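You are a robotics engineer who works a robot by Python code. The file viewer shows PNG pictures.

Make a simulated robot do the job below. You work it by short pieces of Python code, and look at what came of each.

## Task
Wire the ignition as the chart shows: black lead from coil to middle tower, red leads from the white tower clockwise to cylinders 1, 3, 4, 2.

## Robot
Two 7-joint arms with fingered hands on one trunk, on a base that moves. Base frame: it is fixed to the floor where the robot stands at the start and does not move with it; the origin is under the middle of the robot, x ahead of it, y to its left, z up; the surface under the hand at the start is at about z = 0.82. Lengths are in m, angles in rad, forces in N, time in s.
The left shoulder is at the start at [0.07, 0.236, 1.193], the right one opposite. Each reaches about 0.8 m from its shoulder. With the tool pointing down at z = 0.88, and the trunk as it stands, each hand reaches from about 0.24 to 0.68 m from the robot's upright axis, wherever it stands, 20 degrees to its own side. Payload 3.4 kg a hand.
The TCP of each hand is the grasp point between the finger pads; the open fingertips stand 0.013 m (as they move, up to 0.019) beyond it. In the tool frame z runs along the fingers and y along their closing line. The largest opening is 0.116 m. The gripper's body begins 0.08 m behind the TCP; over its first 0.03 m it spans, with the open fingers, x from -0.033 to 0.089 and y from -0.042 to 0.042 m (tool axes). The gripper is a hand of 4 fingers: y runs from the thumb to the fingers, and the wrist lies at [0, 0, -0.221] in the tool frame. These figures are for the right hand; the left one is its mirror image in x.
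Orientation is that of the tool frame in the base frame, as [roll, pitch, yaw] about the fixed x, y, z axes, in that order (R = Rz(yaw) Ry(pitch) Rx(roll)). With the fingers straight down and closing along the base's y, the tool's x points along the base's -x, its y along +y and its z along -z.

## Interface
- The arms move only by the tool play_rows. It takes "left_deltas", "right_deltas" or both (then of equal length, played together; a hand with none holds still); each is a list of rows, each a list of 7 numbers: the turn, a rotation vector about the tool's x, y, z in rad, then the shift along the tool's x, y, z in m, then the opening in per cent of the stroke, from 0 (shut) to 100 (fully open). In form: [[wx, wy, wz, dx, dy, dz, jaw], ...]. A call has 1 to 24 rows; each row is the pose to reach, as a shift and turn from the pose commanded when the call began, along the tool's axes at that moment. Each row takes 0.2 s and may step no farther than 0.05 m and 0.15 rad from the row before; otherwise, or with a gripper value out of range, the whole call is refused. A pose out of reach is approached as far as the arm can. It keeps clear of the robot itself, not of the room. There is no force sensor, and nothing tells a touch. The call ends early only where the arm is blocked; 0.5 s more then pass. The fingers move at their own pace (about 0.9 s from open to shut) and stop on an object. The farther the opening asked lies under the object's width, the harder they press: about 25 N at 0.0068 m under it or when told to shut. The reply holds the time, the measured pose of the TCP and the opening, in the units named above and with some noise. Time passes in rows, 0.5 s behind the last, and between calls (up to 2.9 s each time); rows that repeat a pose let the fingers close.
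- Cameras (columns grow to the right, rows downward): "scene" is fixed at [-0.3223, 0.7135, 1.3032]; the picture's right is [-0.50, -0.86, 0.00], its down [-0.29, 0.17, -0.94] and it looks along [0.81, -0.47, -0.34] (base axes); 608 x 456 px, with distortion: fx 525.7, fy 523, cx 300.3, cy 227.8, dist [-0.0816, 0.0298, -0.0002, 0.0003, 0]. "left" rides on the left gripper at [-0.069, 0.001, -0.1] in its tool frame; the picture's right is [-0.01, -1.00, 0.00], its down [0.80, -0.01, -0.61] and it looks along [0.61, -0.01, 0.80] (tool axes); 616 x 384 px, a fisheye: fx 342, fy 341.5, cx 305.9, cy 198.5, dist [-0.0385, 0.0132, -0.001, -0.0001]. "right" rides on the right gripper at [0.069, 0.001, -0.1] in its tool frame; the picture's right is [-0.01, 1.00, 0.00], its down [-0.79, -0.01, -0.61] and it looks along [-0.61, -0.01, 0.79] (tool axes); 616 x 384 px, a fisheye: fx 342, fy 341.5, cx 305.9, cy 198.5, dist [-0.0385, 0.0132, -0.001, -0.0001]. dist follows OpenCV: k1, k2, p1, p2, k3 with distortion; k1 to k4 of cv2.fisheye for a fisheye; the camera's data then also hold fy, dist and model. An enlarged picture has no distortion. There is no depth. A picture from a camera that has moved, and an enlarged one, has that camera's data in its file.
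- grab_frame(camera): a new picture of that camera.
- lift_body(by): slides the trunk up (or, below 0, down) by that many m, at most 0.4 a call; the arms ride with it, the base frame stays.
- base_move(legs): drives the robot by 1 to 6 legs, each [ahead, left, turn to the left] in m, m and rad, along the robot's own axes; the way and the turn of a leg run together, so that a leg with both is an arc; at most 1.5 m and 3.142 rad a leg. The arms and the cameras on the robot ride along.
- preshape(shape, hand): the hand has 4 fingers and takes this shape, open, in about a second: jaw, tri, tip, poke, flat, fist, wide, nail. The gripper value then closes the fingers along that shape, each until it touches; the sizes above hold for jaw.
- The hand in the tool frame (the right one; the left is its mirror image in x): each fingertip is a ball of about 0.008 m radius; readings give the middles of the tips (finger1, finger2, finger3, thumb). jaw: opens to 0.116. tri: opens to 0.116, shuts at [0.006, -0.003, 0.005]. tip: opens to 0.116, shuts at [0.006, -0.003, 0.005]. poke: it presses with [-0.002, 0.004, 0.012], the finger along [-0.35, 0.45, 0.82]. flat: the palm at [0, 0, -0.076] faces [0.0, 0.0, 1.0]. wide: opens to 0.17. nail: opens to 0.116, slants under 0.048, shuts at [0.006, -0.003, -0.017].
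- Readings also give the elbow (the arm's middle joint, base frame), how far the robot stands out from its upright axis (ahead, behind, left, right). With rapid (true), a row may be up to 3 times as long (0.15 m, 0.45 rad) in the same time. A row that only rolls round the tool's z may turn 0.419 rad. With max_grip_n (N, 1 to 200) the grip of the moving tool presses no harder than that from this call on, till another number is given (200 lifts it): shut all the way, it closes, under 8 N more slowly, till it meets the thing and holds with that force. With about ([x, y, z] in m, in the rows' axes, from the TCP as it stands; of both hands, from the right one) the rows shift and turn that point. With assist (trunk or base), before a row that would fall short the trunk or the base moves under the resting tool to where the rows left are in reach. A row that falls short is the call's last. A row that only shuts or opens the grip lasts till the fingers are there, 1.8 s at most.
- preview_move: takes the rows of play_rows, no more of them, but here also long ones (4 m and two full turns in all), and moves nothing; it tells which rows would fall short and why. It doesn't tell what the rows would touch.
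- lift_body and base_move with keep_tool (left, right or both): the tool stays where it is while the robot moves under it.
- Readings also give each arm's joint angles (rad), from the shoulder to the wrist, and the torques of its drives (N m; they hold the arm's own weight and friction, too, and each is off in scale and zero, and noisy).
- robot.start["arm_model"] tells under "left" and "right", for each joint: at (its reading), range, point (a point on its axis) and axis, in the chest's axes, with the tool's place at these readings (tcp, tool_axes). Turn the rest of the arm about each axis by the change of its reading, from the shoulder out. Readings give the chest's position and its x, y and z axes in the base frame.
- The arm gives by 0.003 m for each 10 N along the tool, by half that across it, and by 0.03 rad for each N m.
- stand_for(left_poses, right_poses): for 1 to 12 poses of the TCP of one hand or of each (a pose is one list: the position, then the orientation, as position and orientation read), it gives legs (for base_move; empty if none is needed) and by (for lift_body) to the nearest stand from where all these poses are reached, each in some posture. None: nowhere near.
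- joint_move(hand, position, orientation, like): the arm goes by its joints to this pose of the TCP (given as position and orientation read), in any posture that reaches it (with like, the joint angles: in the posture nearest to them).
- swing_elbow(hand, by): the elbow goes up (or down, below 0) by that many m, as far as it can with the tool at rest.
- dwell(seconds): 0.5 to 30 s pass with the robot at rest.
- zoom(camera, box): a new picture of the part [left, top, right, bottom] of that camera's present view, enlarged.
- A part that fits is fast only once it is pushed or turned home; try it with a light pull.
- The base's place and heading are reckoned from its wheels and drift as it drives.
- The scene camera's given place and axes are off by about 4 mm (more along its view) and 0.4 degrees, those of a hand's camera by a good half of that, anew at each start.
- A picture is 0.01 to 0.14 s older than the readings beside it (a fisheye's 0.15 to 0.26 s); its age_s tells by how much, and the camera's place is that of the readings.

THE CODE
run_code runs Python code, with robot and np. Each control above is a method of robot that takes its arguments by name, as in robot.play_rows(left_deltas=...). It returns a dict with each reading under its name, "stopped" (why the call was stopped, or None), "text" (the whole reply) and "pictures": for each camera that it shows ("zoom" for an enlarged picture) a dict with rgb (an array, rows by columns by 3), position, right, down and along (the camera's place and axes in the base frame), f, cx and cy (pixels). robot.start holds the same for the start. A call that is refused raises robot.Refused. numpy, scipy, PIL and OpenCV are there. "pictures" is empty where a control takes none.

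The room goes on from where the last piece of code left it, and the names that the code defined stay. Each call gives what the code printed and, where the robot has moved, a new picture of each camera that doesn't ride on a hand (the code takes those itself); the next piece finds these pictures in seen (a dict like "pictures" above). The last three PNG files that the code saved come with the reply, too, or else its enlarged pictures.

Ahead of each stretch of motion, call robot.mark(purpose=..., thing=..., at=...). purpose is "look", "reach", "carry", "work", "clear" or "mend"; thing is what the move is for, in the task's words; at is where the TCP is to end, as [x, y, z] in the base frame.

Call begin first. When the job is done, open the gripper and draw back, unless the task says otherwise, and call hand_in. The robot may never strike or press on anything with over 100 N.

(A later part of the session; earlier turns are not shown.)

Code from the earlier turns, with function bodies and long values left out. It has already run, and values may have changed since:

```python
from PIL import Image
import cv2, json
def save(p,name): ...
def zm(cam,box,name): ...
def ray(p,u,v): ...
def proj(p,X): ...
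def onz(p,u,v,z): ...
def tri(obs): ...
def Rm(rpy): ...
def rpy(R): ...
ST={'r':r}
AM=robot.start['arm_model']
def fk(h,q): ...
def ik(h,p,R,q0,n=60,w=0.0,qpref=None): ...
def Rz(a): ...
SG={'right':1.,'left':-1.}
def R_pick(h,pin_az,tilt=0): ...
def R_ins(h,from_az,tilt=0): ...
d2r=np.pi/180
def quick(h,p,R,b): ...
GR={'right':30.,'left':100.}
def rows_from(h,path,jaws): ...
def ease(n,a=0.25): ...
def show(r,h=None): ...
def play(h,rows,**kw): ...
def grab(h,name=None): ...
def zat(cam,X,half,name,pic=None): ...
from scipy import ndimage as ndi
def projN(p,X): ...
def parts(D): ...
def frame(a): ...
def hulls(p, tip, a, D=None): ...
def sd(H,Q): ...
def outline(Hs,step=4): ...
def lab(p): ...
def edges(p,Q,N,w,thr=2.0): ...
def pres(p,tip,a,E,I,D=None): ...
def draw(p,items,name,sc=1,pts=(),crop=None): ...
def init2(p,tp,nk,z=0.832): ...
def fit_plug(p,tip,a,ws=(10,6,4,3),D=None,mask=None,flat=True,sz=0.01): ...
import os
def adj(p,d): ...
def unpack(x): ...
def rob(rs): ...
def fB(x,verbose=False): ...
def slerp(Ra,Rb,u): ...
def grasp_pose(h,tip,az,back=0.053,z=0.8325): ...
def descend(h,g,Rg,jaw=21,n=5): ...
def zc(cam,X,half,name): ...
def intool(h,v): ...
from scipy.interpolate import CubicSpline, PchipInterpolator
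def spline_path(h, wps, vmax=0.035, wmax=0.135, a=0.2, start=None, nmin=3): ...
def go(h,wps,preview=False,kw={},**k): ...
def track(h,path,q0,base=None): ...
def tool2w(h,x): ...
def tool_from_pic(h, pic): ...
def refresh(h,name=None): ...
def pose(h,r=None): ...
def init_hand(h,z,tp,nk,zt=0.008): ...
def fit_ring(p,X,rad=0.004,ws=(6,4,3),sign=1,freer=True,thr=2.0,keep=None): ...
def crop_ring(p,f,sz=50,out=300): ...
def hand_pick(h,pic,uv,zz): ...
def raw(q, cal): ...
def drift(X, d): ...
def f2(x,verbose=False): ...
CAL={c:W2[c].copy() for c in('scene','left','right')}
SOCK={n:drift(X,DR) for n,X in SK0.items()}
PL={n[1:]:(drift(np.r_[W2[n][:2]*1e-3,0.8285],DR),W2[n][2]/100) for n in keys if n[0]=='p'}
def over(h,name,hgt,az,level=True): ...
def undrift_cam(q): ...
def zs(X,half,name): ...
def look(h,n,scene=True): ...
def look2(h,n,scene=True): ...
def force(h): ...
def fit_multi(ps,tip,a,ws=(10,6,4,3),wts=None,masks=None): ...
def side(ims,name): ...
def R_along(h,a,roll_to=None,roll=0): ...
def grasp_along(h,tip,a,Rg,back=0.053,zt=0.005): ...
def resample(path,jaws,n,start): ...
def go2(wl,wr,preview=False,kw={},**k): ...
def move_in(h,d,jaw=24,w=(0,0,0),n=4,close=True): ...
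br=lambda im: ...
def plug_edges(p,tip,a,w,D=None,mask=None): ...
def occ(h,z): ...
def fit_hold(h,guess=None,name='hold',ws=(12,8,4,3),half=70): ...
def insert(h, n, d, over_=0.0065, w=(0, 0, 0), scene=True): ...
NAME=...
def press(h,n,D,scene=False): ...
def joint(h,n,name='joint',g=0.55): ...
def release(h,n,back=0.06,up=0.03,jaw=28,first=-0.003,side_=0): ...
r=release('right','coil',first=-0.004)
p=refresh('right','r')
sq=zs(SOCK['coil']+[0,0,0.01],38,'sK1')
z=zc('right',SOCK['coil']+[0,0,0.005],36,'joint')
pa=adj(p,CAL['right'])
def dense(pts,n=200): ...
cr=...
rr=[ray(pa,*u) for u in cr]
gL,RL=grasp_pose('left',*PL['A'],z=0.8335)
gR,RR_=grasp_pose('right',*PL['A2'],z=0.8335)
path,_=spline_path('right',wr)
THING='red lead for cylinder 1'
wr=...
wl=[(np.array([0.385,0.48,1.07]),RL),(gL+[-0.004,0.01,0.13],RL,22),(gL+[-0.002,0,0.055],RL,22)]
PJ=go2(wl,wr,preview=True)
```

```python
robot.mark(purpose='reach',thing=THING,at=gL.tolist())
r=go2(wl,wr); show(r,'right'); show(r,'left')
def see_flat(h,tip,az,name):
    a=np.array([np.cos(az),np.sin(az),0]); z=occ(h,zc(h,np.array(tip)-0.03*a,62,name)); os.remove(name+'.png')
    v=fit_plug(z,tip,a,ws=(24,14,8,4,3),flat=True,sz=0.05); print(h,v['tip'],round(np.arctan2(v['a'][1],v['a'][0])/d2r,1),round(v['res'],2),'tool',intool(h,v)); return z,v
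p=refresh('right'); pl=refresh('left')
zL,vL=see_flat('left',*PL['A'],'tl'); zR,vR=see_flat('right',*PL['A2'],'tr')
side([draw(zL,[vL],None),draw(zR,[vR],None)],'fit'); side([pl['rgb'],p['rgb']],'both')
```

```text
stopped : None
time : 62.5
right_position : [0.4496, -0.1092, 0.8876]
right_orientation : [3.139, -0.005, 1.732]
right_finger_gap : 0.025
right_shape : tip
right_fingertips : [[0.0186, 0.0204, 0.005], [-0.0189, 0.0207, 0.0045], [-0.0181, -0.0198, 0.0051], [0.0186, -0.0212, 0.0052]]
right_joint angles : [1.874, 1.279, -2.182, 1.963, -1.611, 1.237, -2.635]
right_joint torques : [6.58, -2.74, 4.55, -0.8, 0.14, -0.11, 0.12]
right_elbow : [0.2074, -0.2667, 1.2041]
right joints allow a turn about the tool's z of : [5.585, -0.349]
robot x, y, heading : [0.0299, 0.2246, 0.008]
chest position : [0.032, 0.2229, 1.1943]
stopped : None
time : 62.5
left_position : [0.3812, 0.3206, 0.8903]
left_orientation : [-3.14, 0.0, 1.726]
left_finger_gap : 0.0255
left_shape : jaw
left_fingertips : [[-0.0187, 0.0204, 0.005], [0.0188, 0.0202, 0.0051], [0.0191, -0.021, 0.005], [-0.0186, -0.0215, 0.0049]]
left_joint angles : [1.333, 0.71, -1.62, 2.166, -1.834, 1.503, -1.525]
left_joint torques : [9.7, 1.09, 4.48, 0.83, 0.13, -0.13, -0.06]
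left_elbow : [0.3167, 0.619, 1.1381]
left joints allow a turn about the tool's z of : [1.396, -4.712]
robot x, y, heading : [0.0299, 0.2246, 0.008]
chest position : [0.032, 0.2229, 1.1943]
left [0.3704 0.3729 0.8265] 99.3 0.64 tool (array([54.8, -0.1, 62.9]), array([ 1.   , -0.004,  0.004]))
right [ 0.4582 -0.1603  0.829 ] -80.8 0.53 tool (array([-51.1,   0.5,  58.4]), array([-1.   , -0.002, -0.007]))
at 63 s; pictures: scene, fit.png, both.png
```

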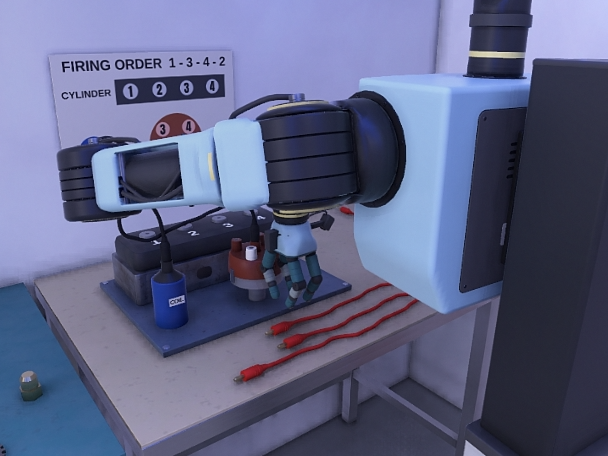

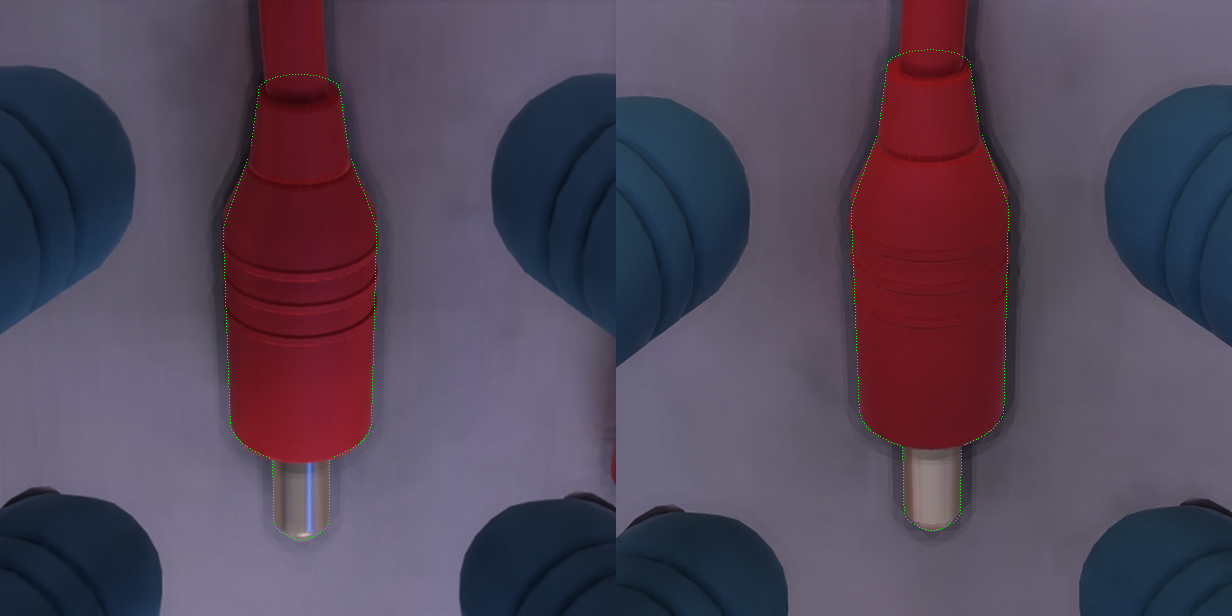

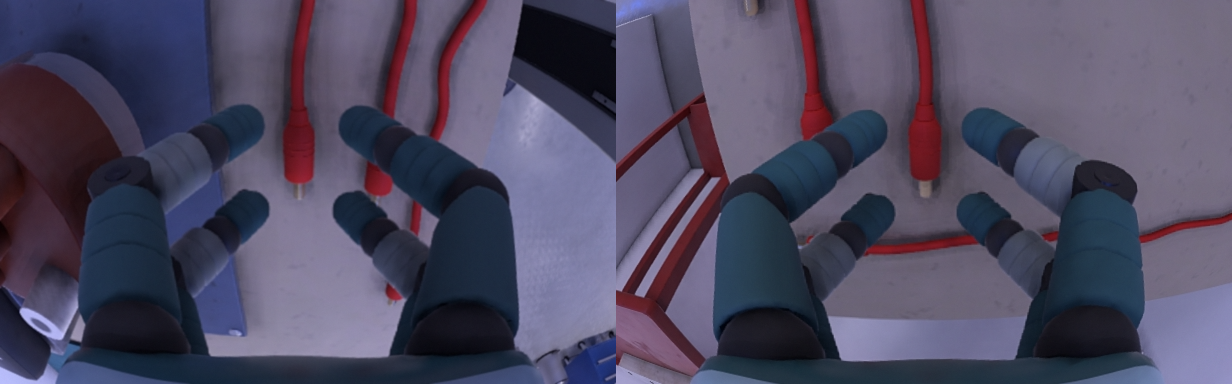

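```python
def rows_in(d,jaw=22,w=(0,0,0),n=4,close=True):
    d=np.array(d,float); rows=[]
    for u in ease(n,0.35):
        k=min(1,u/0.6); k=1-(1-k)**1.5
        rows.append([*(np.array(w)*k),d[0]*k,d[1]*k,d[2]*u,jaw])
    if close: rows+=[rows[-1][:6]+[jaw],rows[-1][:6]+[0]]
    return [list(map(float,x)) for x in rows]
def play2(rl,rr,**kw):
    r=robot.play_rows(left_deltas=rl,right_deltas=rr,**kw); ST['r']=r; GR['left']=rl[-1][6]; GR['right']=rr[-1][6]
    if r['stopped']: print('STOPPED',r['stopped'])
    return r
r=play2(rows_in([0.0012,-0.0001,0.0572]),rows_in([0.0019,0.0005,0.054]))
for h in('left','right'): print(r[h+'_position'],r[h+'_fingertips'])
zL,vL=fit_hold('left',(np.array([0.053,0,0.0055]),np.array([1,0,0.]))); zR,vR=fit_hold('right',(np.array([-0.053,0,0.0055]),np.array([-1,0,0.])))
side([draw(zL,[vL],None),draw(zR,[vR],None)],'hold'); p=refresh('right'); pl=refresh('left'); side([pl['rgb'],p['rgb']],'both')
```

```text
[0.379, 0.3217, 0.8337] [[-0.0195, 0.0101, 0.0048], [0.0194, 0.0131, 0.0046], [0.0185, -0.0137, 0.0037], [-0.0182, -0.0083, 0.0051]]
[0.4512, -0.1077, 0.8351] [[0.0194, 0.0099, 0.0056], [-0.019, 0.0134, 0.0043], [-0.0188, -0.0136, 0.0045], [0.0183, -0.0081, 0.0069]]
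hold [53.5 -1.1  7.2] [ 1.    -0.012  0.019] tip [0.3686 0.374  0.8268] axis [-0.1652  0.986  -0.0218] res 0.85 105
hold [-53.4  -0.1   5.6] [-0.999 -0.008 -0.033] tip [ 0.46   -0.1596  0.8296] axis [ 0.1536 -0.9876  0.0317] res 0.48 224
at 66 s; pictures: scene, hold.png, both.png
```

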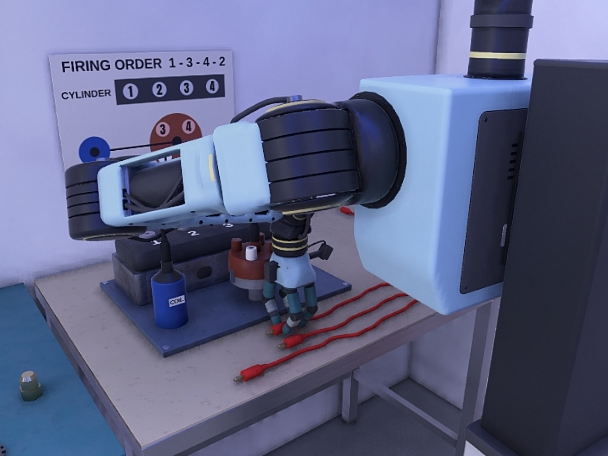

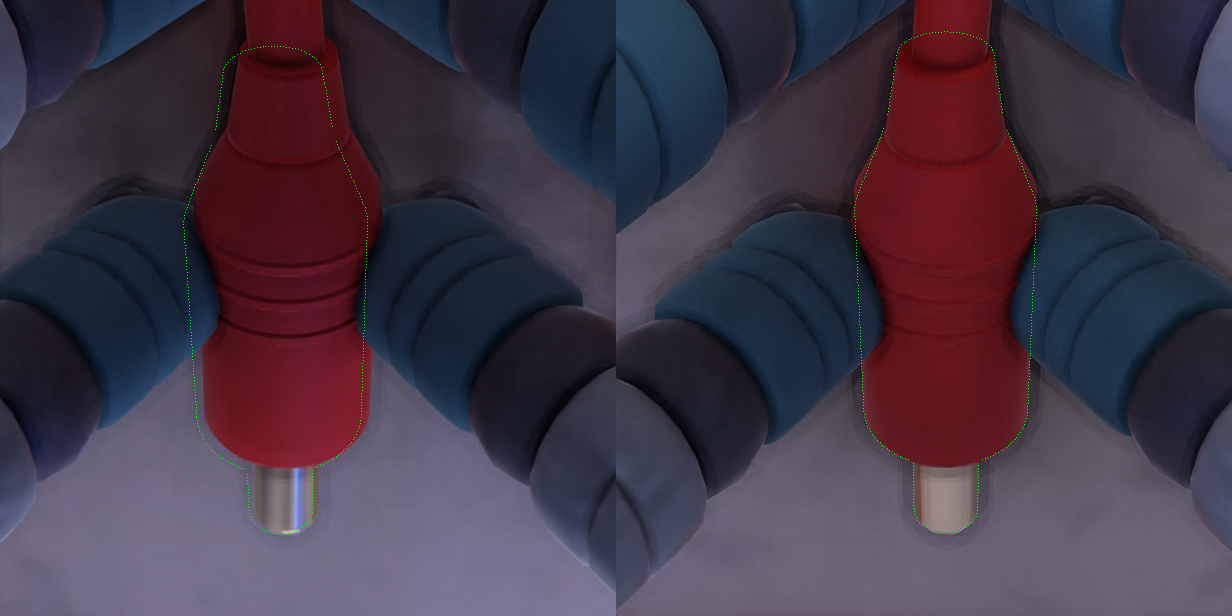

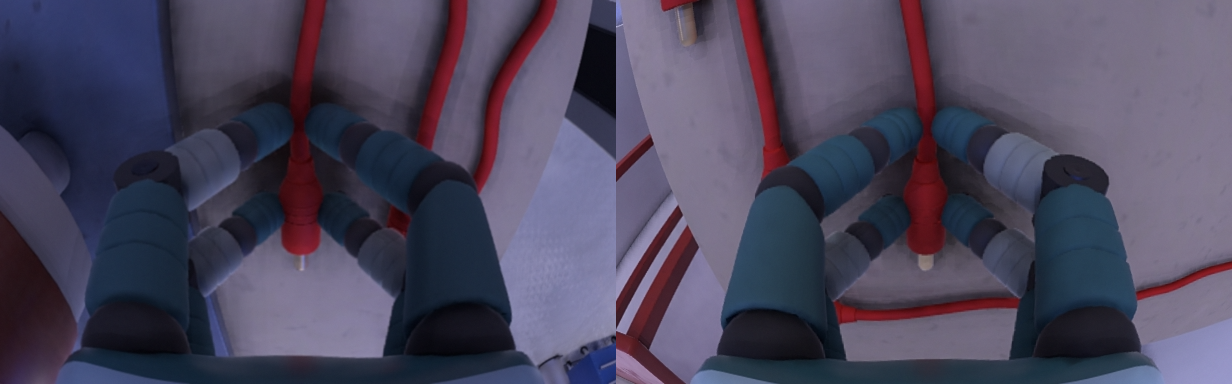

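```python
def edges(p,Q,N,w,thr=1.2,wt=None):
    L=lab(p); t=np.arange(-w,w+0.01,0.25); X=Q[:,None,:]+t[None,:,None]*N[:,None,:]
    V=np.stack([ndi.map_coordinates(L[...,k],[X[...,1],X[...,0]],order=1,mode='nearest') for k in range(3)],-1)
    if wt is not None: V=V*wt[:,None,:]
    G=np.linalg.norm(ndi.gaussian_filter1d(V,2,axis=1,order=1),axis=-1)*4
    k=(G*(1-0.3*(t/w)**2)).argmax(1); g=G[np.arange(len(Q)),k]; E=Q+t[k][:,None]*N
    h,wd=L.shape[:2]
    ok=(g>thr)&(k>1)&(k<len(t)-2)&(E[:,0]>2)&(E[:,1]>2)&(E[:,0]<wd-3)&(E[:,1]<h-3)
    return E,ok
def plug_edges(p,tip,a,w,D=None,mask=None):
    Q,N,I=outline(hulls(p,tip,a,D),3); ax=projN(p,tip-0.05*a)-projN(p,tip); ax/=np.linalg.norm(ax)
    keep=~((I==2)&(N@ax>0.45))
    for X,rad in p.get('occ',[]):
        keep&=np.linalg.norm(Q-projN(p,X),axis=1)>p['f']*rad/((X-p['position'])@p['along'])
    Q,N,I=Q[keep],N[keep],I[keep]
    wt=np.where((I>0)[:,None],np.array([0.5,1,0.7]),np.array([1,1,1.]))
    E,ok=edges(p,Q,N,w,wt=wt)
    if mask is not None: ok&=mask(E,I)
    return E[ok],I[ok]
zL,vL=fit_hold('left',(np.array([0.053,-0.001,0.007]),np.array([1,0,0.])),ws=(22,14,8,4,3)); zR,vR=fit_hold('right')
side([draw(zL,[vL],None),draw(zR,[vR],None)],'hold')
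pl_,Rl=pose('left'); pr,Rr=pose('right')
gl,Rgl=over('left','c1',0.009,120,False); gr,Rgr=over('right','white',0.009,188,False); print(gl,gr)
wl=[(pl_+[-0.004,-0.003,0.06],Rl),(np.array([0.40,0.335,1.03]),slerp(Rl,R_ins('left',105*d2r),0.35)),(np.array([0.50,0.41,1.14]),R_ins('left',112*d2r,0.25)),(np.array([0.61,0.475,1.11]),R_ins('left',118*d2r,0.05)),(gl+[0,0,0.035],Rgl),(gl,Rgl)]
wr=[(pr+[-0.002,0.02,0.055],Rr),(np.array([0.46,0.05,1.01]),slerp(Rr,R_ins('right',-100*d2r),0.5)),(np.array([0.44,0.22,1.08]),R_ins('right',-130*d2r,0.1)),(np.array([0.445,0.335,1.07]),R_ins('right',195*d2r)),(gr+[-0.003,0,0.025],Rgr),(gr,Rgr)]
PJ=go2(wl,wr,preview=True)
for (a_,_),(b_,_) in list(zip(PJ['left'][0],PJ['right'][0]))[::2]: print(a_.round(3),b_.round(3),np.linalg.norm(a_-b_).round(3))
```

```text
hold [52.1 -1.7  5.8] [ 1.    -0.    -0.026] tip [0.3682 0.3725 0.8282] axis [-0.1535  0.9879  0.0228] res 0.57 231
hold [-53.2  -0.1   5.5] [-0.999 -0.008 -0.033] tip [ 0.46   -0.1595  0.8298] axis [ 0.1534 -0.9877  0.0313] res 0.48 230
[0.6463 0.4975 1.0056] [0.4625 0.3507 1.0123]
24 rows: right hand would fall short: row 16, 17, 18, 19 (row 16: joint 4 at its end (1 is at the shoulder); short by 0.016 m and 0.07 rad; the last pose is in reach with the trunk moved by -0.15 m; with assist the robot looks for a place from which the rows are in reach)
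left fingertips at the last pose, as now bent (base frame): [[0.659, 0.499, 1.023], [0.661, 0.501, 0.985], [0.639, 0.488, 0.985], [0.643, 0.489, 1.023]]
right fingertips at the last pose, as now bent (base frame): [[0.471, 0.341, 1.029], [0.47, 0.338, 0.991], [0.466, 0.364, 0.991], [0.469, 0.359, 1.028]]
[0.377 0.321 0.839] [ 0.451 -0.105  0.841] 0.433
[0.374 0.319 0.878] [ 0.45  -0.09   0.884] 0.416
[0.378 0.321 0.946] [ 0.453 -0.043  0.944] 0.372
[0.389 0.328 0.996] [ 0.457 -0.002  0.977] 0.338
[0.404 0.338 1.039] [0.46  0.041 1.005] 0.303
[0.425 0.354 1.081] [0.457 0.093 1.035] 0.266
[0.453 0.376 1.118] [0.449 0.139 1.059] 0.244
[0.497 0.408 1.139] [0.442 0.187 1.076] 0.237
[0.557 0.444 1.131] [0.44  0.245 1.08 ] 0.237
[0.614 0.478 1.106] [0.442 0.299 1.076] 0.25
[0.644 0.496 1.05 ] [0.45  0.344 1.061] 0.247
[0.646 0.498 1.011] [0.462 0.351 1.018] 0.236
at 66 s; pictures: scene, hold.png
```

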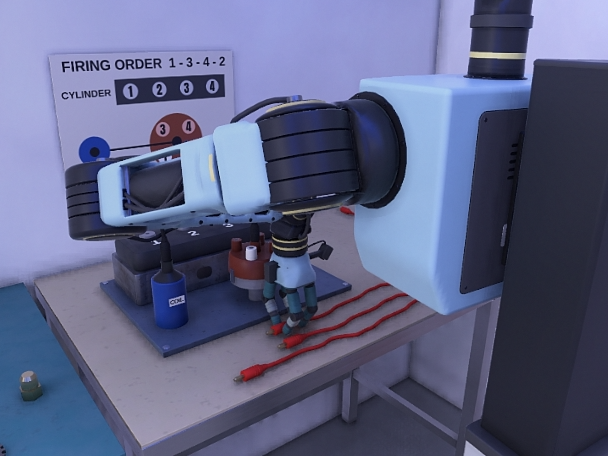

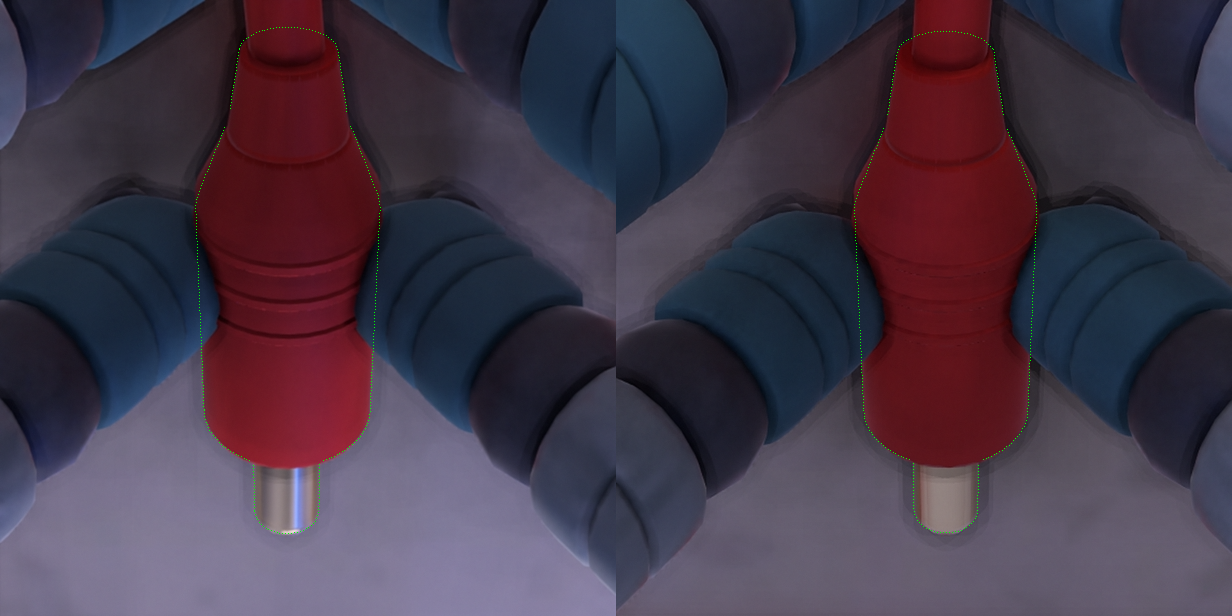

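```python
wr=[(pr+[-0.002,0.02,0.055],Rr),(np.array([0.47,0.05,1.0]),slerp(Rr,R_ins('right',-100*d2r),0.5)),(np.array([0.465,0.21,1.06]),R_ins('right',-120*d2r,0.15)),(np.array([0.45,0.33,1.06]),R_ins('right',208*d2r)),(gr+[-0.003,0,0.022],Rgr),(gr,Rgr)]
PJ=go2(wl,wr,preview=True)
for q,e,el in track('right',PJ['right'][0],ST['r']['right_joint angles'])[::2]: print(q.round(2),round(e,4),el.round(3))
```

```text
24 rows: every row is in reach
left fingertips at the last pose, as now bent (base frame): [[0.659, 0.499, 1.023], [0.661, 0.501, 0.985], [0.639, 0.488, 0.985], [0.643, 0.489, 1.023]]
right fingertips at the last pose, as now bent (base frame): [[0.471, 0.341, 1.029], [0.47, 0.338, 0.991], [0.466, 0.364, 0.991], [0.469, 0.359, 1.028]]
[ 1.71  1.21 -2.15  1.89 -1.67  1.13 -2.61] 0.0001 [ 0.222 -0.259  1.194]
[ 1.79  1.23 -2.1   1.97 -1.63  1.24 -2.57] 0.0 [ 0.216 -0.262  1.204]
[ 1.85  1.24 -2.    1.98 -1.4   1.26 -2.59] 0.0 [ 0.214 -0.262  1.213]
[ 1.82  1.27 -1.94  1.94 -1.15  1.15 -2.69] 0.0 [ 0.208 -0.265  1.21 ]
[ 1.76  1.29 -1.89  1.94 -0.91  0.99 -2.78] 0.0 [ 0.203 -0.267  1.203]
[ 1.67  1.31 -1.85  2.04 -0.71  0.73 -2.82] 0.0 [ 0.198 -0.27   1.195]
[ 1.54  1.31 -1.8   2.18 -0.5   0.38 -2.94] 0.0001 [ 0.198 -0.269  1.183]
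[ 1.3   1.17 -1.67  2.34 -0.44 -0.15 -3.  ] 0.0001 [ 0.228 -0.253  1.155]
[ 1.38  0.74 -1.86  2.39 -0.43 -0.92 -3.  ] 0.0 [ 0.316 -0.176  1.143]
[ 1.31  0.29 -1.88  2.22 -0.43 -1.5  -3.  ] 0.0 [ 0.359 -0.062  1.116]
[ 1.25 -0.01 -1.87  1.97 -0.38 -1.83 -3.  ] 0.0 [0.357 0.019 1.1  ]
[ 1.18 -0.09 -1.9   1.81 -0.4  -1.87 -2.96] 0.0 [0.346 0.04  1.082]
at 66 s; pictures: scene
```

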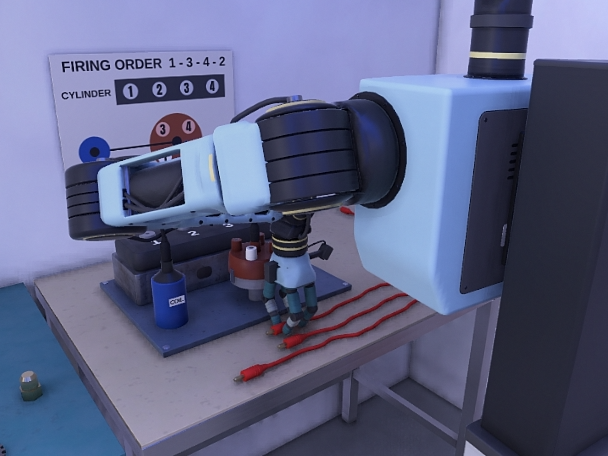

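```python
gr,Rgr=over('right','white',0.009,192,False)
wr[-2:]=[(gr+[-0.003,0,0.022],Rgr),(gr,Rgr)]
PJ=go2(wl+[(gl-[0,0,0.037],Rgl)],wr+[(gr-[0,0,0.037],Rgr)],preview=True)
```

```text
23 rows: left hand would fall short: row 22, 23 (row 22: joint 7 at its end (1 is at the shoulder); short by 0.027 m and 0.0 rad; another posture of the arm reaches the last pose; with assist the robot looks for a place from which the rows are in reach)
left fingertips at the last pose, as now bent (base frame): [[0.659, 0.499, 0.986], [0.661, 0.501, 0.948], [0.639, 0.488, 0.948], [0.643, 0.489, 0.986]]
right fingertips at the last pose, as now bent (base frame): [[0.472, 0.341, 0.992], [0.471, 0.338, 0.954], [0.465, 0.363, 0.954], [0.468, 0.359, 0.991]]
at 66 s; pictures: scene
```

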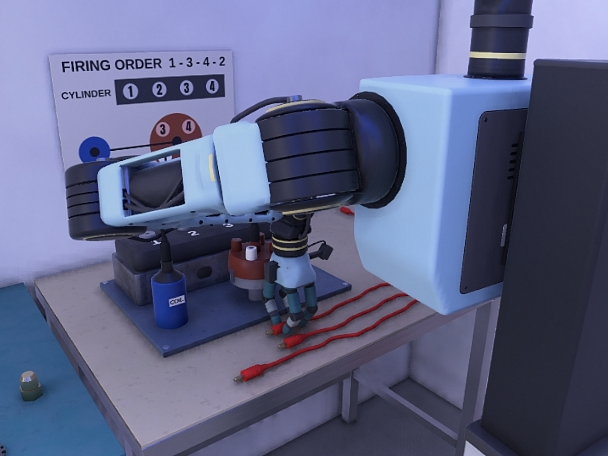

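```python
rng=np.random.default_rng(0)
def postures(h,p,R,base,n=60):
    C=Rz(base[2]); c=np.array([base[0]+0.003,base[1],1.194+base[3]]); rg=np.array(AM[h]['range']); out=[]
    for i in range(n):
        q,e=ik(h,C.T@(p-c),C.T@R,rng.uniform(rg[:,0],rg[:,1])*0.8,n=80)
        if e<1e-3:
            _,_,pts,_=fk(h,q); out.append((q,C@pts[3]+c))
    out.sort(key=lambda x:(np.sign(x[0][5]),x[1][2])); return out
def showp(h,n,az,base,k=8):
    t=np.array([-0.053*SG[h],0,0.006]); R=R_ins(h,az*d2r); p=SOCK[n]+[0,0,-0.025]-R@t
    P=postures(h,p,R,base); print(h,n,az,base,len(P))
    for i in np.unique(np.linspace(0,len(P)-1,k).round().astype(int)) if P else []: print('   ',P[i][0].round(2),P[i][1].round(2))
B=(0.03,0.2246,0.008,0)
showp('left','c1',120,B); showp('left','c1',132,B); showp('left','t3',70,B); showp('left','t3',70,(0.06,0.3,0,-0.08))
for q,e,el in track('left',PJ['left'][0],ST['r']['left_joint angles'])[::3]: print(q.round(2),round(e,4),el.round(3))
```

```text
left c1 120 (0.03, 0.2246, 0.008, 0) 34
    [ 0.59  0.28  0.39  0.95  1.56 -1.53  0.02] [0.26 0.55 0.99]
    [ 0.55  0.48  0.03  0.95  1.96 -1.35 -0.01] [0.25 0.59 1.  ]
    [ 0.56  0.6  -0.21  0.95  2.21 -1.25 -0.07] [0.24 0.61 1.02]
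    [ 1.12  0.93 -1.62  0.95 -2.85 -1.1  -0.55] [0.26 0.66 1.11]
    [ 1.55  0.18  2.56  0.94 -0.94 -1.8  -0.78] [0.36 0.53 1.17]
    [ 0.8   0.87 -0.99  0.95 -0.2   1.09  2.8 ] [0.25 0.66 1.07]
    [ 1.06  0.93 -1.51  0.95  0.21  1.09  2.63] [0.26 0.66 1.11]
    [ 1.55  0.76 -2.55  0.95  1.01  1.28  2.34] [0.3  0.64 1.17]
left c1 132 (0.03, 0.2246, 0.008, 0) 46
    [ 0.4   0.17  0.45  1.28  1.5  -1.33  0.15] [0.23 0.52 0.96]
    [ 0.58 -0.08  0.83  1.28  1.1  -1.59  0.07] [0.27 0.46 0.98]
    [ 0.47  0.91 -0.62  1.28  2.8  -0.75 -0.28] [0.2  0.67 1.04]
    [ 1.02  1.08 -1.52  1.28 -2.7  -0.77 -0.73] [0.23 0.69 1.12]
    [ 0.34  0.32  0.25  1.28 -1.42  1.18 -3.  ] [0.21 0.55 0.96]
    [ 0.34  0.32  0.25  1.28 -1.42  1.17 -3.  ] [0.21 0.56 0.96]
    [ 0.66  1.02 -0.96  1.28  0.    0.73  2.66] [0.21 0.68 1.08]
    [ 1.67  0.89 -2.56  1.28  1.17  1.03  2.1 ] [0.28 0.67 1.19]
left t3 70 (0.03, 0.2246, 0.008, 0) 26
    [ 0.74  0.29 -0.18  0.79  1.89 -2.01 -0.05] [0.3  0.54 1.02]
    [ 0.81  0.45 -0.58  0.79  2.24 -1.87 -0.13] [0.3  0.57 1.04]
    [ 0.87  0.52 -0.83  0.79  2.44 -1.81 -0.19] [0.3  0.58 1.05]
    [ 1.39  0.55 -2.17  0.79 -2.84 -1.73 -0.59] [0.34 0.59 1.14]
    [ 1.42  0.53 -2.25  0.79 -2.77 -1.74 -0.62] [0.34 0.58 1.14]
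    [ 0.95  0.57 -1.06  0.8  -0.52  1.77  2.89] [0.3  0.59 1.07]
    [ 1.09  0.61 -1.4   0.79 -0.26  1.73  2.79] [0.31 0.6  1.09]
    [ 1.51  0.45 -2.56  0.79  0.62  1.79  2.43] [0.35 0.57 1.16]
left t3 70 (0.06, 0.3, 0, -0.08) 37
    [ 0.57  0.04  0.07  1.35  1.73 -1.97  0.38] [0.3  0.55 0.9 ]
    [ 0.61  0.35 -0.31  1.35  2.09 -1.7   0.29] [0.3  0.62 0.92]
    [ 1.11  0.77 -1.3   1.35  2.86 -1.37 -0.13] [0.33 0.71 1.03]
    [ 1.84  0.56 -2.51  1.35 -2.55 -1.46 -0.68] [0.37 0.67 1.16]
    [ 0.66  0.47 -0.47  1.35 -0.9   1.61 -2.92] [0.3  0.65 0.93]
    [ 0.75  0.58 -0.67  1.35 -0.74  1.52 -3.  ] [0.31 0.67 0.95]
    [ 1.17  0.78 -1.39  1.35 -0.22  1.36  2.97] [0.33 0.71 1.04]
    [ 1.84  0.56 -2.5   1.35  0.59  1.46  2.47] [0.37 0.67 1.16]
[ 1.25  0.69 -1.69  2.1  -1.95  1.42 -1.54] 0.0001 [0.313 0.614 1.119]
[ 1.38  0.8  -1.51  2.25 -1.72  1.5  -1.55] 0.0 [0.304 0.637 1.157]
[ 1.37  1.14 -1.29  2.34 -1.48  1.24 -1.78] 0.0 [0.235 0.697 1.174]
[ 1.3   1.41 -1.16  2.29 -1.12  0.95 -2.13] 0.0 [0.168 0.726 1.186]
[ 1.2   1.52 -1.13  2.13 -0.62  0.75 -2.61] 0.0 [0.136 0.732 1.191]
[ 0.91  1.35 -0.93  1.74 -0.32  0.79 -3.  ] 0.0001 [0.172 0.722 1.156]
[ 0.61  0.86 -0.39  1.25 -0.73  1.07 -3.  ] 0.0 [0.226 0.66  1.056]
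[ 0.47  0.39  0.17  1.03 -1.33  1.39 -3.  ] 0.0485 [0.237 0.568 0.983]
at 66 s; pictures: none, as the robot has not moved
```

```python
def fkw(h,q):
    rr=ST['r']; C=np.array(rr['chest axes']).T; c=np.array(rr['chest position']); p,R,pts,_=fk(h,q); return C@p+c,C@R,pts@C.T+c
def ikw(h,p,R,q0):
    rr=ST['r']; C=np.array(rr['chest axes']).T; c=np.array(rr['chest position']); return ik(h,C.T@(p-c),C.T@R,q0,n=100)
def azel(R,h):
    z=R[:,2]; return round(np.arctan2(z[1],z[0])/d2r),round(np.arcsin(z[2])/d2r),round(np.arcsin(R[2,1])/d2r)
qa,e=ikw('left',pl_+[0,0,0.10],Rl,ST['r']['left_joint angles'])
qb,e=ikw('left',gl+[-0.03,-0.01,0.11],Rgl,[1.5,0.85,-2.1,1.2,-2.4,-1.1,-0.8]); print(qa.round(2),qb.round(2),e)
for u in np.linspace(0,1,9):
    p_,R_,pts=fkw('left',qa+(qb-qa)*u); print(round(u,2),p_.round(3),azel(R_,'left'),pts[3].round(2))
def prev_only(h,wps,**k):
    path,jaws=spline_path(h,wps,**k); idx=np.unique(np.linspace(0,len(path)-1,min(24,len(path))).round().astype(int))
    t=robot.preview_move(**{h+'_deltas':rows_from(h,[path[i] for i in idx],[jaws[i] for i in idx])})['text']; return len(path),t.split('\n')[0][:150],path
for az1,az2,tl in[(120,150,0.25),(130,160,0.1),(115,140,0.0),(140,170,0.2),(110,130,-0.15)]:
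    w=[(pl_+[-0.004,-0.003,0.06],Rl),(np.array([0.41,0.345,1.03]),R_ins('left',az1*d2r,0.95)),(np.array([0.51,0.41,1.14]),R_ins('left',az2*d2r,tl)),(np.array([0.61,0.475,1.11]),R_ins('left',130*d2r,0.0)),(gl+[0,0,0.035],Rgl),(gl,Rgl),(gl-[0,0,0.037],Rgl)]
    n_,t,path=prev_only('left',w); tr=track('left',path,ST['r']['left_joint angles']); print(az1,az2,tl,n_,t,tr[-1][0].round(2))
```

```text
[ 1.4   0.73 -1.54  2.2  -1.72  1.57 -1.52] [ 1.9   1.18 -2.26  1.45 -2.67 -0.91 -0.46] 7.854174089125586e-05
code58:7: RuntimeWarning: invalid value encountered in arcsin
  z=R[:,2]; return round(np.arctan2(z[1],z[0])/d2r),round(np.arcsin(z[2])/d2r),round(np.arcsin(R[2,1])/d2r)
Traceback (most recent call last):
  File "code58", line 11, in <module>
    p_,R_,pts=fkw('left',qa+(qb-qa)*u); print(round(u,2),p_.round(3),azel(R_,'left'),pts[3].round(2))
                                                                     ~~~~^^^^^^^^^^^
  File "code58", line 7, in azel
    z=R[:,2]; return round(np.arctan2(z[1],z[0])/d2r),round(np.arcsin(z[2])/d2r),round(np.arcsin(R[2,1])/d2r)
                                                      ~~~~~^^^^^^^^^^^^^^^^^^^^^
ValueError: cannot convert float NaN to integer
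at 66 s; pictures: none, as the robot has not moved
```

```python
def azel(R,h):
    z=R[:,2]; return round(np.arctan2(z[1],z[0])/d2r),round(np.arcsin(np.clip(z[2],-1,1))/d2r),round(np.arcsin(np.clip(R[2,1],-1,1))/d2r)
for u in np.linspace(0,1,9):
    p_,R_,pts=fkw('left',qa+(qb-qa)*u); print(round(u,2),p_.round(3),azel(R_,'left'),pts[3].round(2))
def prev_only(h,wps,**k):
    path,jaws=spline_path(h,wps,**k); idx=np.unique(np.linspace(0,len(path)-1,min(24,len(path))).round().astype(int))
    t=robot.preview_move(**{h+'_deltas':rows_from(h,[path[i] for i in idx],[jaws[i] for i in idx])})['text']; return len(path),t.split('\n')[0][:150],path
for az1,az2,tl in[(120,150,0.25),(130,160,0.1),(115,140,0.0),(140,170,0.2),(110,130,-0.15)]:
    w=[(pl_+[-0.004,-0.003,0.06],Rl),(np.array([0.41,0.345,1.03]),R_ins('left',az1*d2r,0.95)),(np.array([0.51,0.41,1.14]),R_ins('left',az2*d2r,tl)),(np.array([0.61,0.475,1.11]),R_ins('left',130*d2r,0.0)),(gl+[0,0,0.035],Rgl),(gl,Rgl),(gl-[0,0,0.037],Rgl)]
    n_,t,path=prev_only('left',w); tr=track('left',path,ST['r']['left_joint angles']); print(az1,az2,tl,n_,t,tr[-1][0].round(2))
```

```text
0.0 [0.378 0.321 0.934] (-99, -90, 0) [0.32 0.62 1.16]
0.12 [0.451 0.305 0.929] (-47, -75, 5) [0.31 0.63 1.17]
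0.25 [0.527 0.306 0.942] (-41, -60, 7) [0.3  0.65 1.18]
0.38 [0.593 0.323 0.969] (-38, -44, 7) [0.29 0.66 1.19]
0.5 [0.642 0.35  1.007] (-37, -30, 5) [0.28 0.67 1.2 ]
0.62 [0.668 0.383 1.047] (-39, -18, 4) [0.26 0.68 1.21]
0.75 [0.671 0.417 1.082] (-44, -9, 2) [0.25 0.69 1.21]
0.88 [0.653 0.452 1.105] (-51, -3, 1) [0.23 0.7  1.22]
1.0 [0.616 0.488 1.116] (-60, 0, 0) [0.22 0.71 1.22]
120 150 0.25 28 left hand would fall short: row 11, 12, 13, 14, 15, 22, 23, 24 (row 11: joint 4 at its end (1 is at the shoulder); short by 0.023 m and 0.14 rad; anot [ 1.5   0.79 -2.45  0.91 -2.21 -1.26 -0.77]
130 160 0.1 31 left hand would fall short: row 10, 11, 12, 13, 14, 15, 16 (row 10: joint 4 at its end (1 is at the shoulder); short by 0.039 m and 0.262 rad; another [ 1.22  0.9  -1.82  0.91 -2.7  -1.14 -0.61]
115 140 0.0 30 left hand would fall short: row 12, 13, 14 (row 12: joint 4 at its end (1 is at the shoulder); short by 0.016 m and 0.122 rad; another posture of the  [ 1.47  0.81 -2.38  0.91 -2.27 -1.24 -0.75]
140 170 0.2 33 left hand would fall short: row 9, 10, 11, 12, 13, 14, 15, 16 (row 9: joint 4 at its end (1 is at the shoulder); short by 0.012 m and 0.105 rad; anoth [ 1.5   0.79 -2.45  0.91 -2.21 -1.26 -0.77]
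110 130 -0.15 30 left hand would fall short: row 22, 23, 24 (row 22: joint 7 at its end (1 is at the shoulder); short by 0.007 m and 0.0 rad; another posture of the ar [ 0.47  0.33  0.26  1.01 -1.44  1.44 -3.  ]
at 66 s; pictures: scene
```

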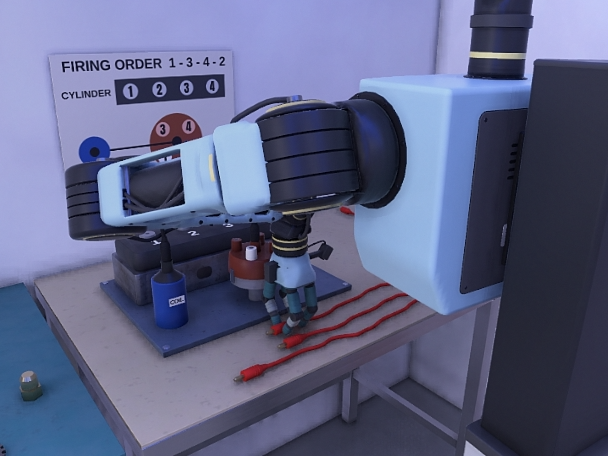

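```python
gl,Rgl=over('left','c1',0.009,123,False)
def wleft(a1,a2,t1,t2,t3):
    return [(pl_+[-0.004,-0.003,0.06],Rl),(np.array([0.41,0.325,1.05]),R_ins('left',a1*d2r,t1)),(np.array([0.52,0.385,1.135]),R_ins('left',a2*d2r,t2)),(np.array([0.615,0.455,1.12]),R_ins('left',a2*d2r,t3)),(gl+[0,0,0.045],R_ins('left',127*d2r)),(gl,Rgl)]
for par in[(125,145,1.2,0.7,0.25),(120,140,1.2,0.7,0.25),(125,150,1.2,0.7,0.25),(120,140,1.15,0.6,0.15),(115,135,1.15,0.6,0.2),(125,145,1.25,0.8,0.35)]:
    n_,t,path=prev_only('left',wleft(*par)+[(gl-[0,0,0.037],Rgl)]); tr=track('left',path,ST['r']['left_joint angles']); print(par,n_,t,tr[-1][0].round(2),min(x[0][4] for x in tr).round(2))
```

```text
(125, 145, 1.2, 0.7, 0.25) 26 left hand would fall short: row 22, 23, 24 (row 22: joint 7 at its end (1 is at the shoulder); short by 0.013 m and 0.0 rad; another posture of the ar [ 0.44  0.32  0.27  1.07 -1.44  1.39 -3.  ] -1.96
(120, 140, 1.2, 0.7, 0.25) 25 left hand would fall short: row 22, 23, 24 (row 22: joint 7 at its end (1 is at the shoulder); short by 0.011 m and 0.0 rad; another posture of the ar [ 0.44  0.32  0.27  1.07 -1.44  1.39 -3.  ] -1.96
(125, 150, 1.2, 0.7, 0.25) 27 every row is in reach [ 0.44  0.32  0.26  1.07 -1.43  1.38 -3.  ] -2.13
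(120, 140, 1.15, 0.6, 0.15) 26 left hand would fall short: row 22, 23, 24 (row 22: joint 7 at its end (1 is at the shoulder); short by 0.012 m and 0.0 rad; another posture of the ar [ 0.44  0.32  0.26  1.07 -1.43  1.38 -3.  ] -1.96
(115, 135, 1.15, 0.6, 0.2) 25 left hand would fall short: row 22, 23, 24 (row 22: joint 7 at its end (1 is at the shoulder); short by 0.011 m and 0.0 rad; another posture of the ar [ 0.44  0.32  0.27  1.07 -1.43  1.39 -3.  ] -1.96
(125, 145, 1.25, 0.8, 0.35) 26 left hand would fall short: row 22, 23, 24 (row 22: joint 7 at its end (1 is at the shoulder); short by 0.011 m and 0.0 rad; another posture of the ar [ 0.44  0.32  0.27  1.07 -1.44  1.39 -3.  ] -1.96
at 66 s; pictures: scene
```

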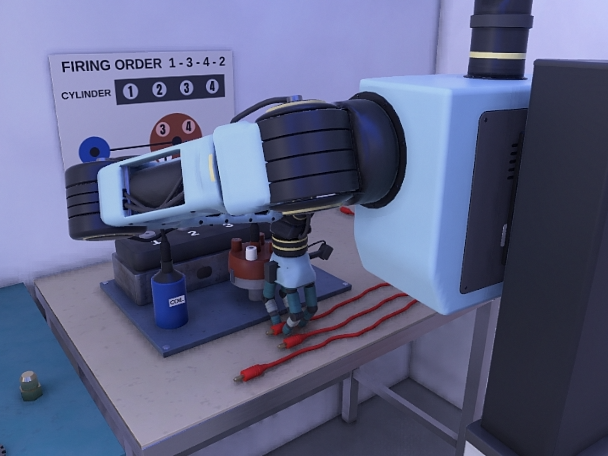

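```python
def wleft(a1,a2,t1,t2,t3,z4=1.135):
    return [(pl_+[-0.004,-0.003,0.06],Rl),(np.array([0.41,0.325,1.05]),R_ins('left',a1*d2r,t1)),(np.array([0.535,0.39,1.135]),R_ins('left',a2*d2r,t2)),(np.array([0.635,0.47,z4]),R_ins('left',a2*d2r,t3)),(gl+[0,0,0.07],R_ins('left',127*d2r)),(gl,Rgl)]
for par in[(125,150,1.2,0.6,0.0),(125,155,1.2,0.6,0.05),(120,145,1.2,0.55,0.0),(125,150,1.2,0.6,0.1),(130,160,1.2,0.6,0.1),(120,140,1.2,0.5,0.0)]:
    n_,t,path=prev_only('left',wleft(*par)+[(gl-[0,0,0.037],Rgl)]); tr=track('left',path,ST['r']['left_joint angles']); print(par,n_,t,tr[-1][0].round(2),min(x[0][4] for x in tr).round(2))
```

```text
(125, 150, 1.2, 0.6, 0.0) 29 every row is in reach [ 1.13  0.96 -1.65  1.01 -2.78 -1.03 -0.6 ] -2.86
(125, 155, 1.2, 0.6, 0.05) 30 every row is in reach [ 1.13  0.96 -1.65  1.01 -2.79 -1.03 -0.6 ] -2.86
(120, 145, 1.2, 0.55, 0.0) 28 every row is in reach [ 1.34  0.93 -2.05  1.01 -2.5  -1.09 -0.72] -2.61
(125, 150, 1.2, 0.6, 0.1) 29 every row is in reach [ 1.37  0.92 -2.1   1.01 -2.45 -1.1  -0.74] -2.57
(130, 160, 1.2, 0.6, 0.1) 31 every row is in reach [ 1.13  0.96 -1.65  1.01 -2.79 -1.03 -0.6 ] -2.86
(120, 140, 1.2, 0.5, 0.0) 27 left hand would fall short: row 22, 23, 24 (row 22: joint 7 at its end (1 is at the shoulder); short by 0.01 m and 0.0 rad; another posture of the arm [ 0.44  0.32  0.26  1.07 -1.43  1.38 -3.  ] -1.96
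at 66 s; pictures: scene
```

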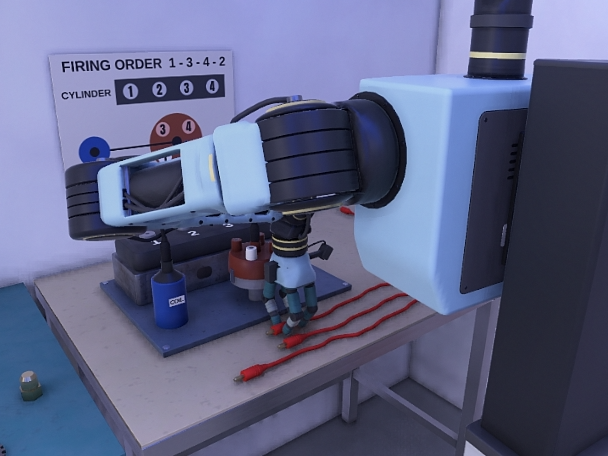

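```python
wl=wleft(125,150,1.2,0.6,0.03)
PJ=go2(wl,wr,preview=True)
print([round(np.linalg.norm(a_-b_),2) for (a_,_),(b_,_) in zip(PJ['left'][0],PJ['right'][0])])
for (a_,_),(b_,_) in list(zip(PJ['left'][0],PJ['right'][0]))[::2]: print(a_.round(3),b_.round(3))
```

```text
24 rows: every row is in reach
left fingertips at the last pose, as now bent (base frame): [[0.659, 0.499, 1.023], [0.661, 0.502, 0.985], [0.639, 0.488, 0.985], [0.643, 0.489, 1.023]]
right fingertips at the last pose, as now bent (base frame): [[0.472, 0.341, 1.029], [0.471, 0.338, 0.991], [0.465, 0.363, 0.991], [0.468, 0.359, 1.028]]
[np.float64(0.43), np.float64(0.43), np.float64(0.42), np.float64(0.39), np.float64(0.37), np.float64(0.35), np.float64(0.34), np.float64(0.32), np.float64(0.31), np.float64(0.29), np.float64(0.28), np.float64(0.27), np.float64(0.27), np.float64(0.26), np.float64(0.26), np.float64(0.26), np.float64(0.26), np.float64(0.27), np.float64(0.26), np.float64(0.25), np.float64(0.25), np.float64(0.24), np.float64(0.24), np.float64(0.24)]
[0.377 0.321 0.84 ] [ 0.451 -0.105  0.841]
[0.374 0.318 0.885] [ 0.45  -0.091  0.883]
[0.382 0.32  0.964] [ 0.456 -0.044  0.94 ]
[0.398 0.323 1.023] [ 0.464 -0.004  0.969]
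[0.425 0.33  1.072] [0.47  0.038 0.994]
[0.47  0.352 1.111] [0.47  0.089 1.021]
[0.523 0.383 1.134] [0.468 0.138 1.044]
[0.575 0.417 1.135] [0.466 0.195 1.059]
[0.624 0.457 1.135] [0.459 0.265 1.06 ]
[0.643 0.488 1.115] [0.451 0.32  1.06 ]
[0.646 0.497 1.056] [0.454 0.345 1.051]
[0.646 0.497 1.011] [0.462 0.35  1.018]
at 66 s; pictures: scene
```

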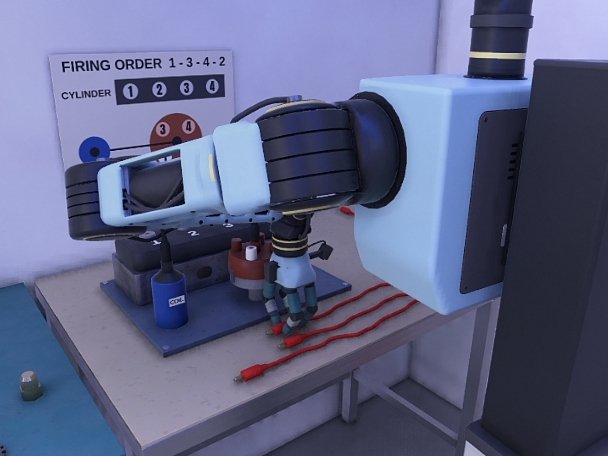

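```python
robot.mark(purpose='carry',thing=THING,at=gl.tolist())
r=go2(wl,wr); show(r,'right'); show(r,'left')
p=refresh('right','r'); pl=refresh('left','l')
```

```text
stopped : None
time : 72.0
right_position : [0.4636, 0.3482, 1.0083]
right_orientation : [3.081, -1.569, 0.273]
right_finger_gap : 0.001
right_shape : tip
right_fingertips : [[0.0193, 0.0099, 0.0066], [-0.0188, 0.0128, 0.0042], [-0.0183, -0.0116, 0.0039], [0.0182, -0.0086, 0.0062]]
right_joint angles : [1.321, -0.086, -2.023, 1.869, -0.29, -1.854, -2.808]
right_joint torques : [7.59, -1.3, 4.58, 0.18, -0.65, -0.36, 0.07]
right_elbow : [0.3595, 0.0389, 1.1187]
right joints allow a turn about the tool's z of : [6.283, -0.698]
robot x, y, heading : [0.0299, 0.2246, 0.008]
chest position : [0.0339, 0.2264, 1.1944]
stopped : None
time : 72.0
left_position : [0.6471, 0.4978, 1.0023]
left_orientation : [1.925, 1.567, 0.937]
left_finger_gap : 0.0038
left_shape : jaw
left_fingertips : [[-0.0195, 0.0101, 0.0048], [0.0194, 0.0117, 0.0046], [0.0185, -0.0137, 0.0037], [-0.0193, -0.0087, 0.0047]]
left_joint angles : [1.339, 1.037, -1.869, 1.161, -2.667, -0.976, -0.628]
left_joint torques : [11.29, 1.67, 4.84, -1.22, 0.76, -0.62, -0.05]
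left_elbow : [0.2539, 0.6829, 1.1488]
left joints allow a turn about the tool's z of : [2.443, -3.84]
robot x, y, heading : [0.0299, 0.2246, 0.008]
chest position : [0.0339, 0.2264, 1.1944]
at 72 s; pictures: scene, r.png, l.png
```

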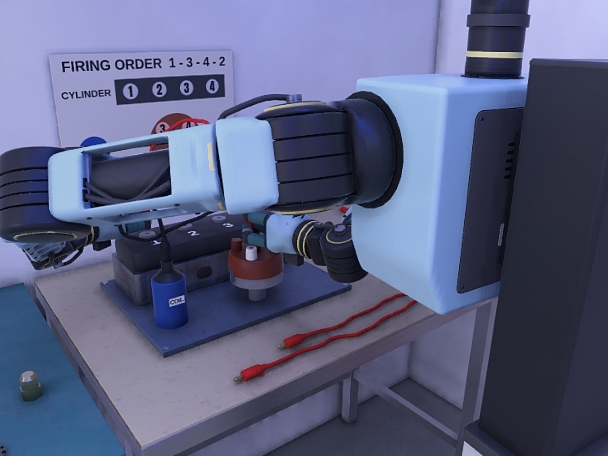

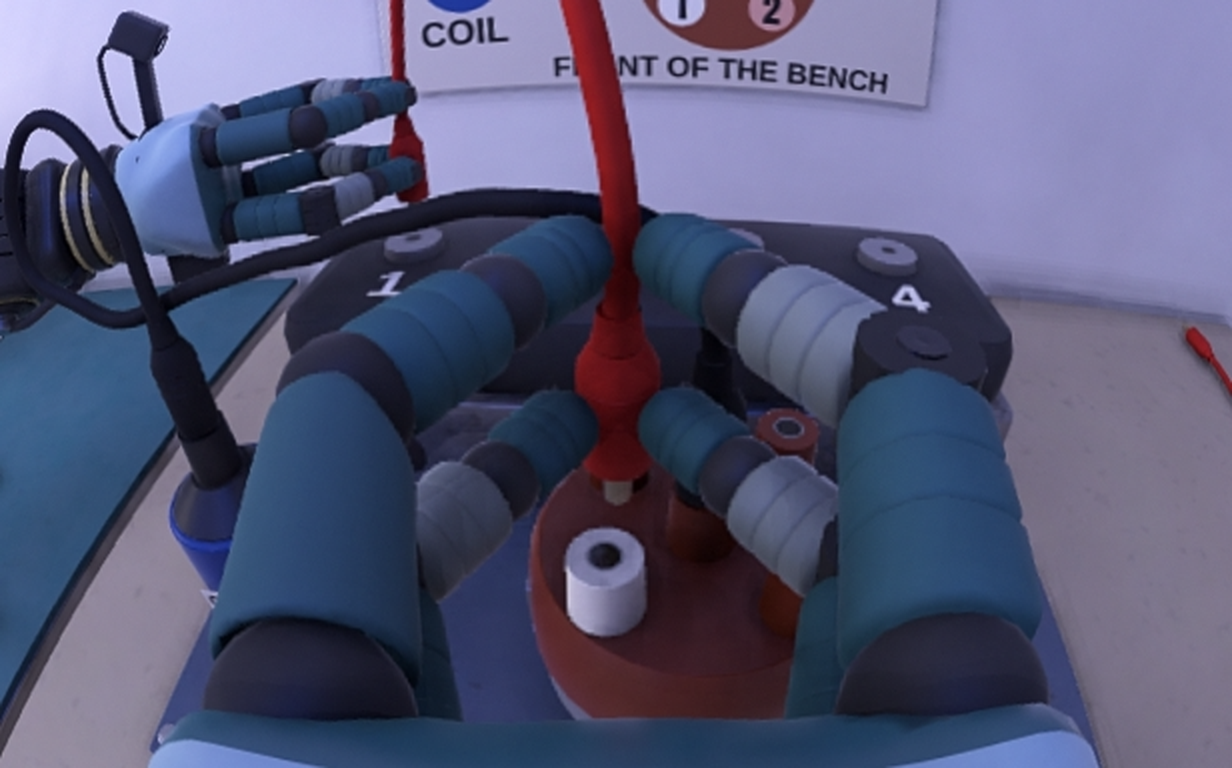

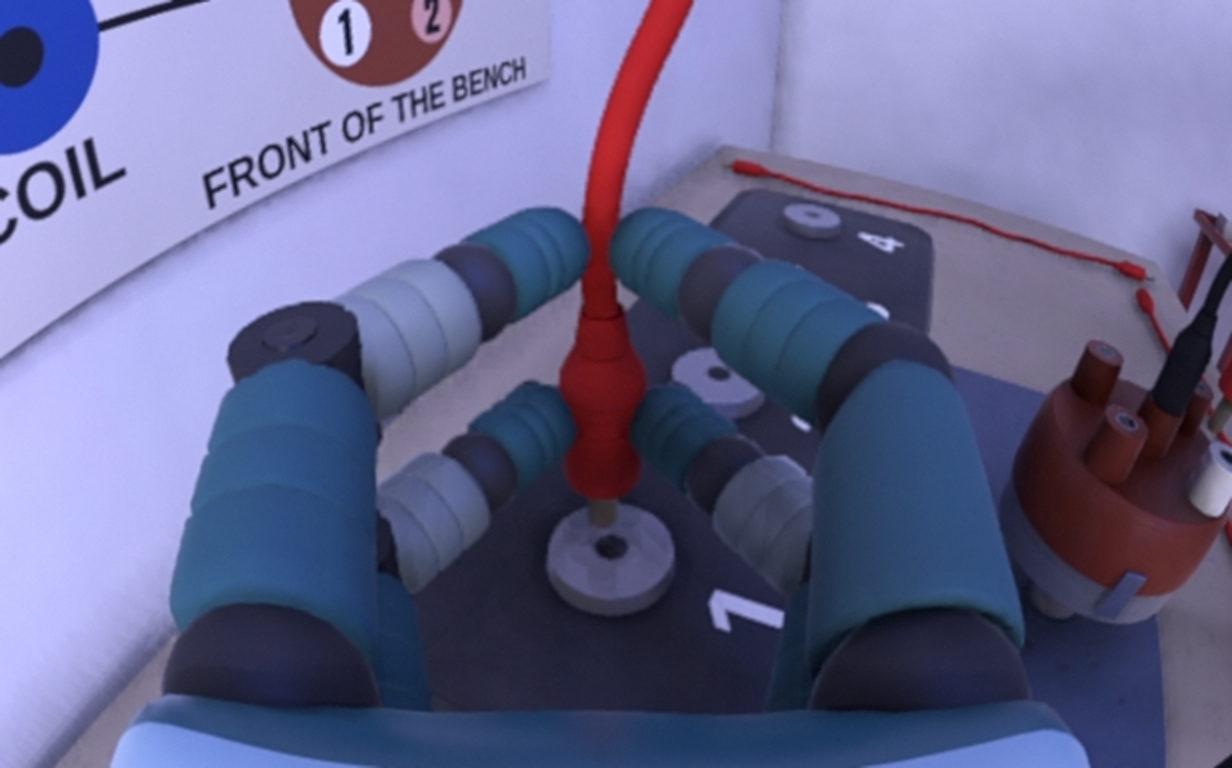

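```python
X=SOCK['white']+[0,0,0.03]
sq=zs(X,38,'sK1'); lq=zc('left',X,55,'tl'); rq=occ('right',zc('right',X,70,'tr'))
side([cv2.resize(sq['rgb'],None,fx=1.35,fy=1.35,interpolation=cv2.INTER_CUBIC),lq['rgb'],rq['rgb']],'fit')
for n in('sK1','tl','tr'): os.remove(n+'.png')
print(pose('right')[0],pose('left')[0])
```

```text
[0.4639 0.3493 1.0082] [0.6477 0.4992 1.0026]
at 72 s; pictures: none, as the robot has not moved
```

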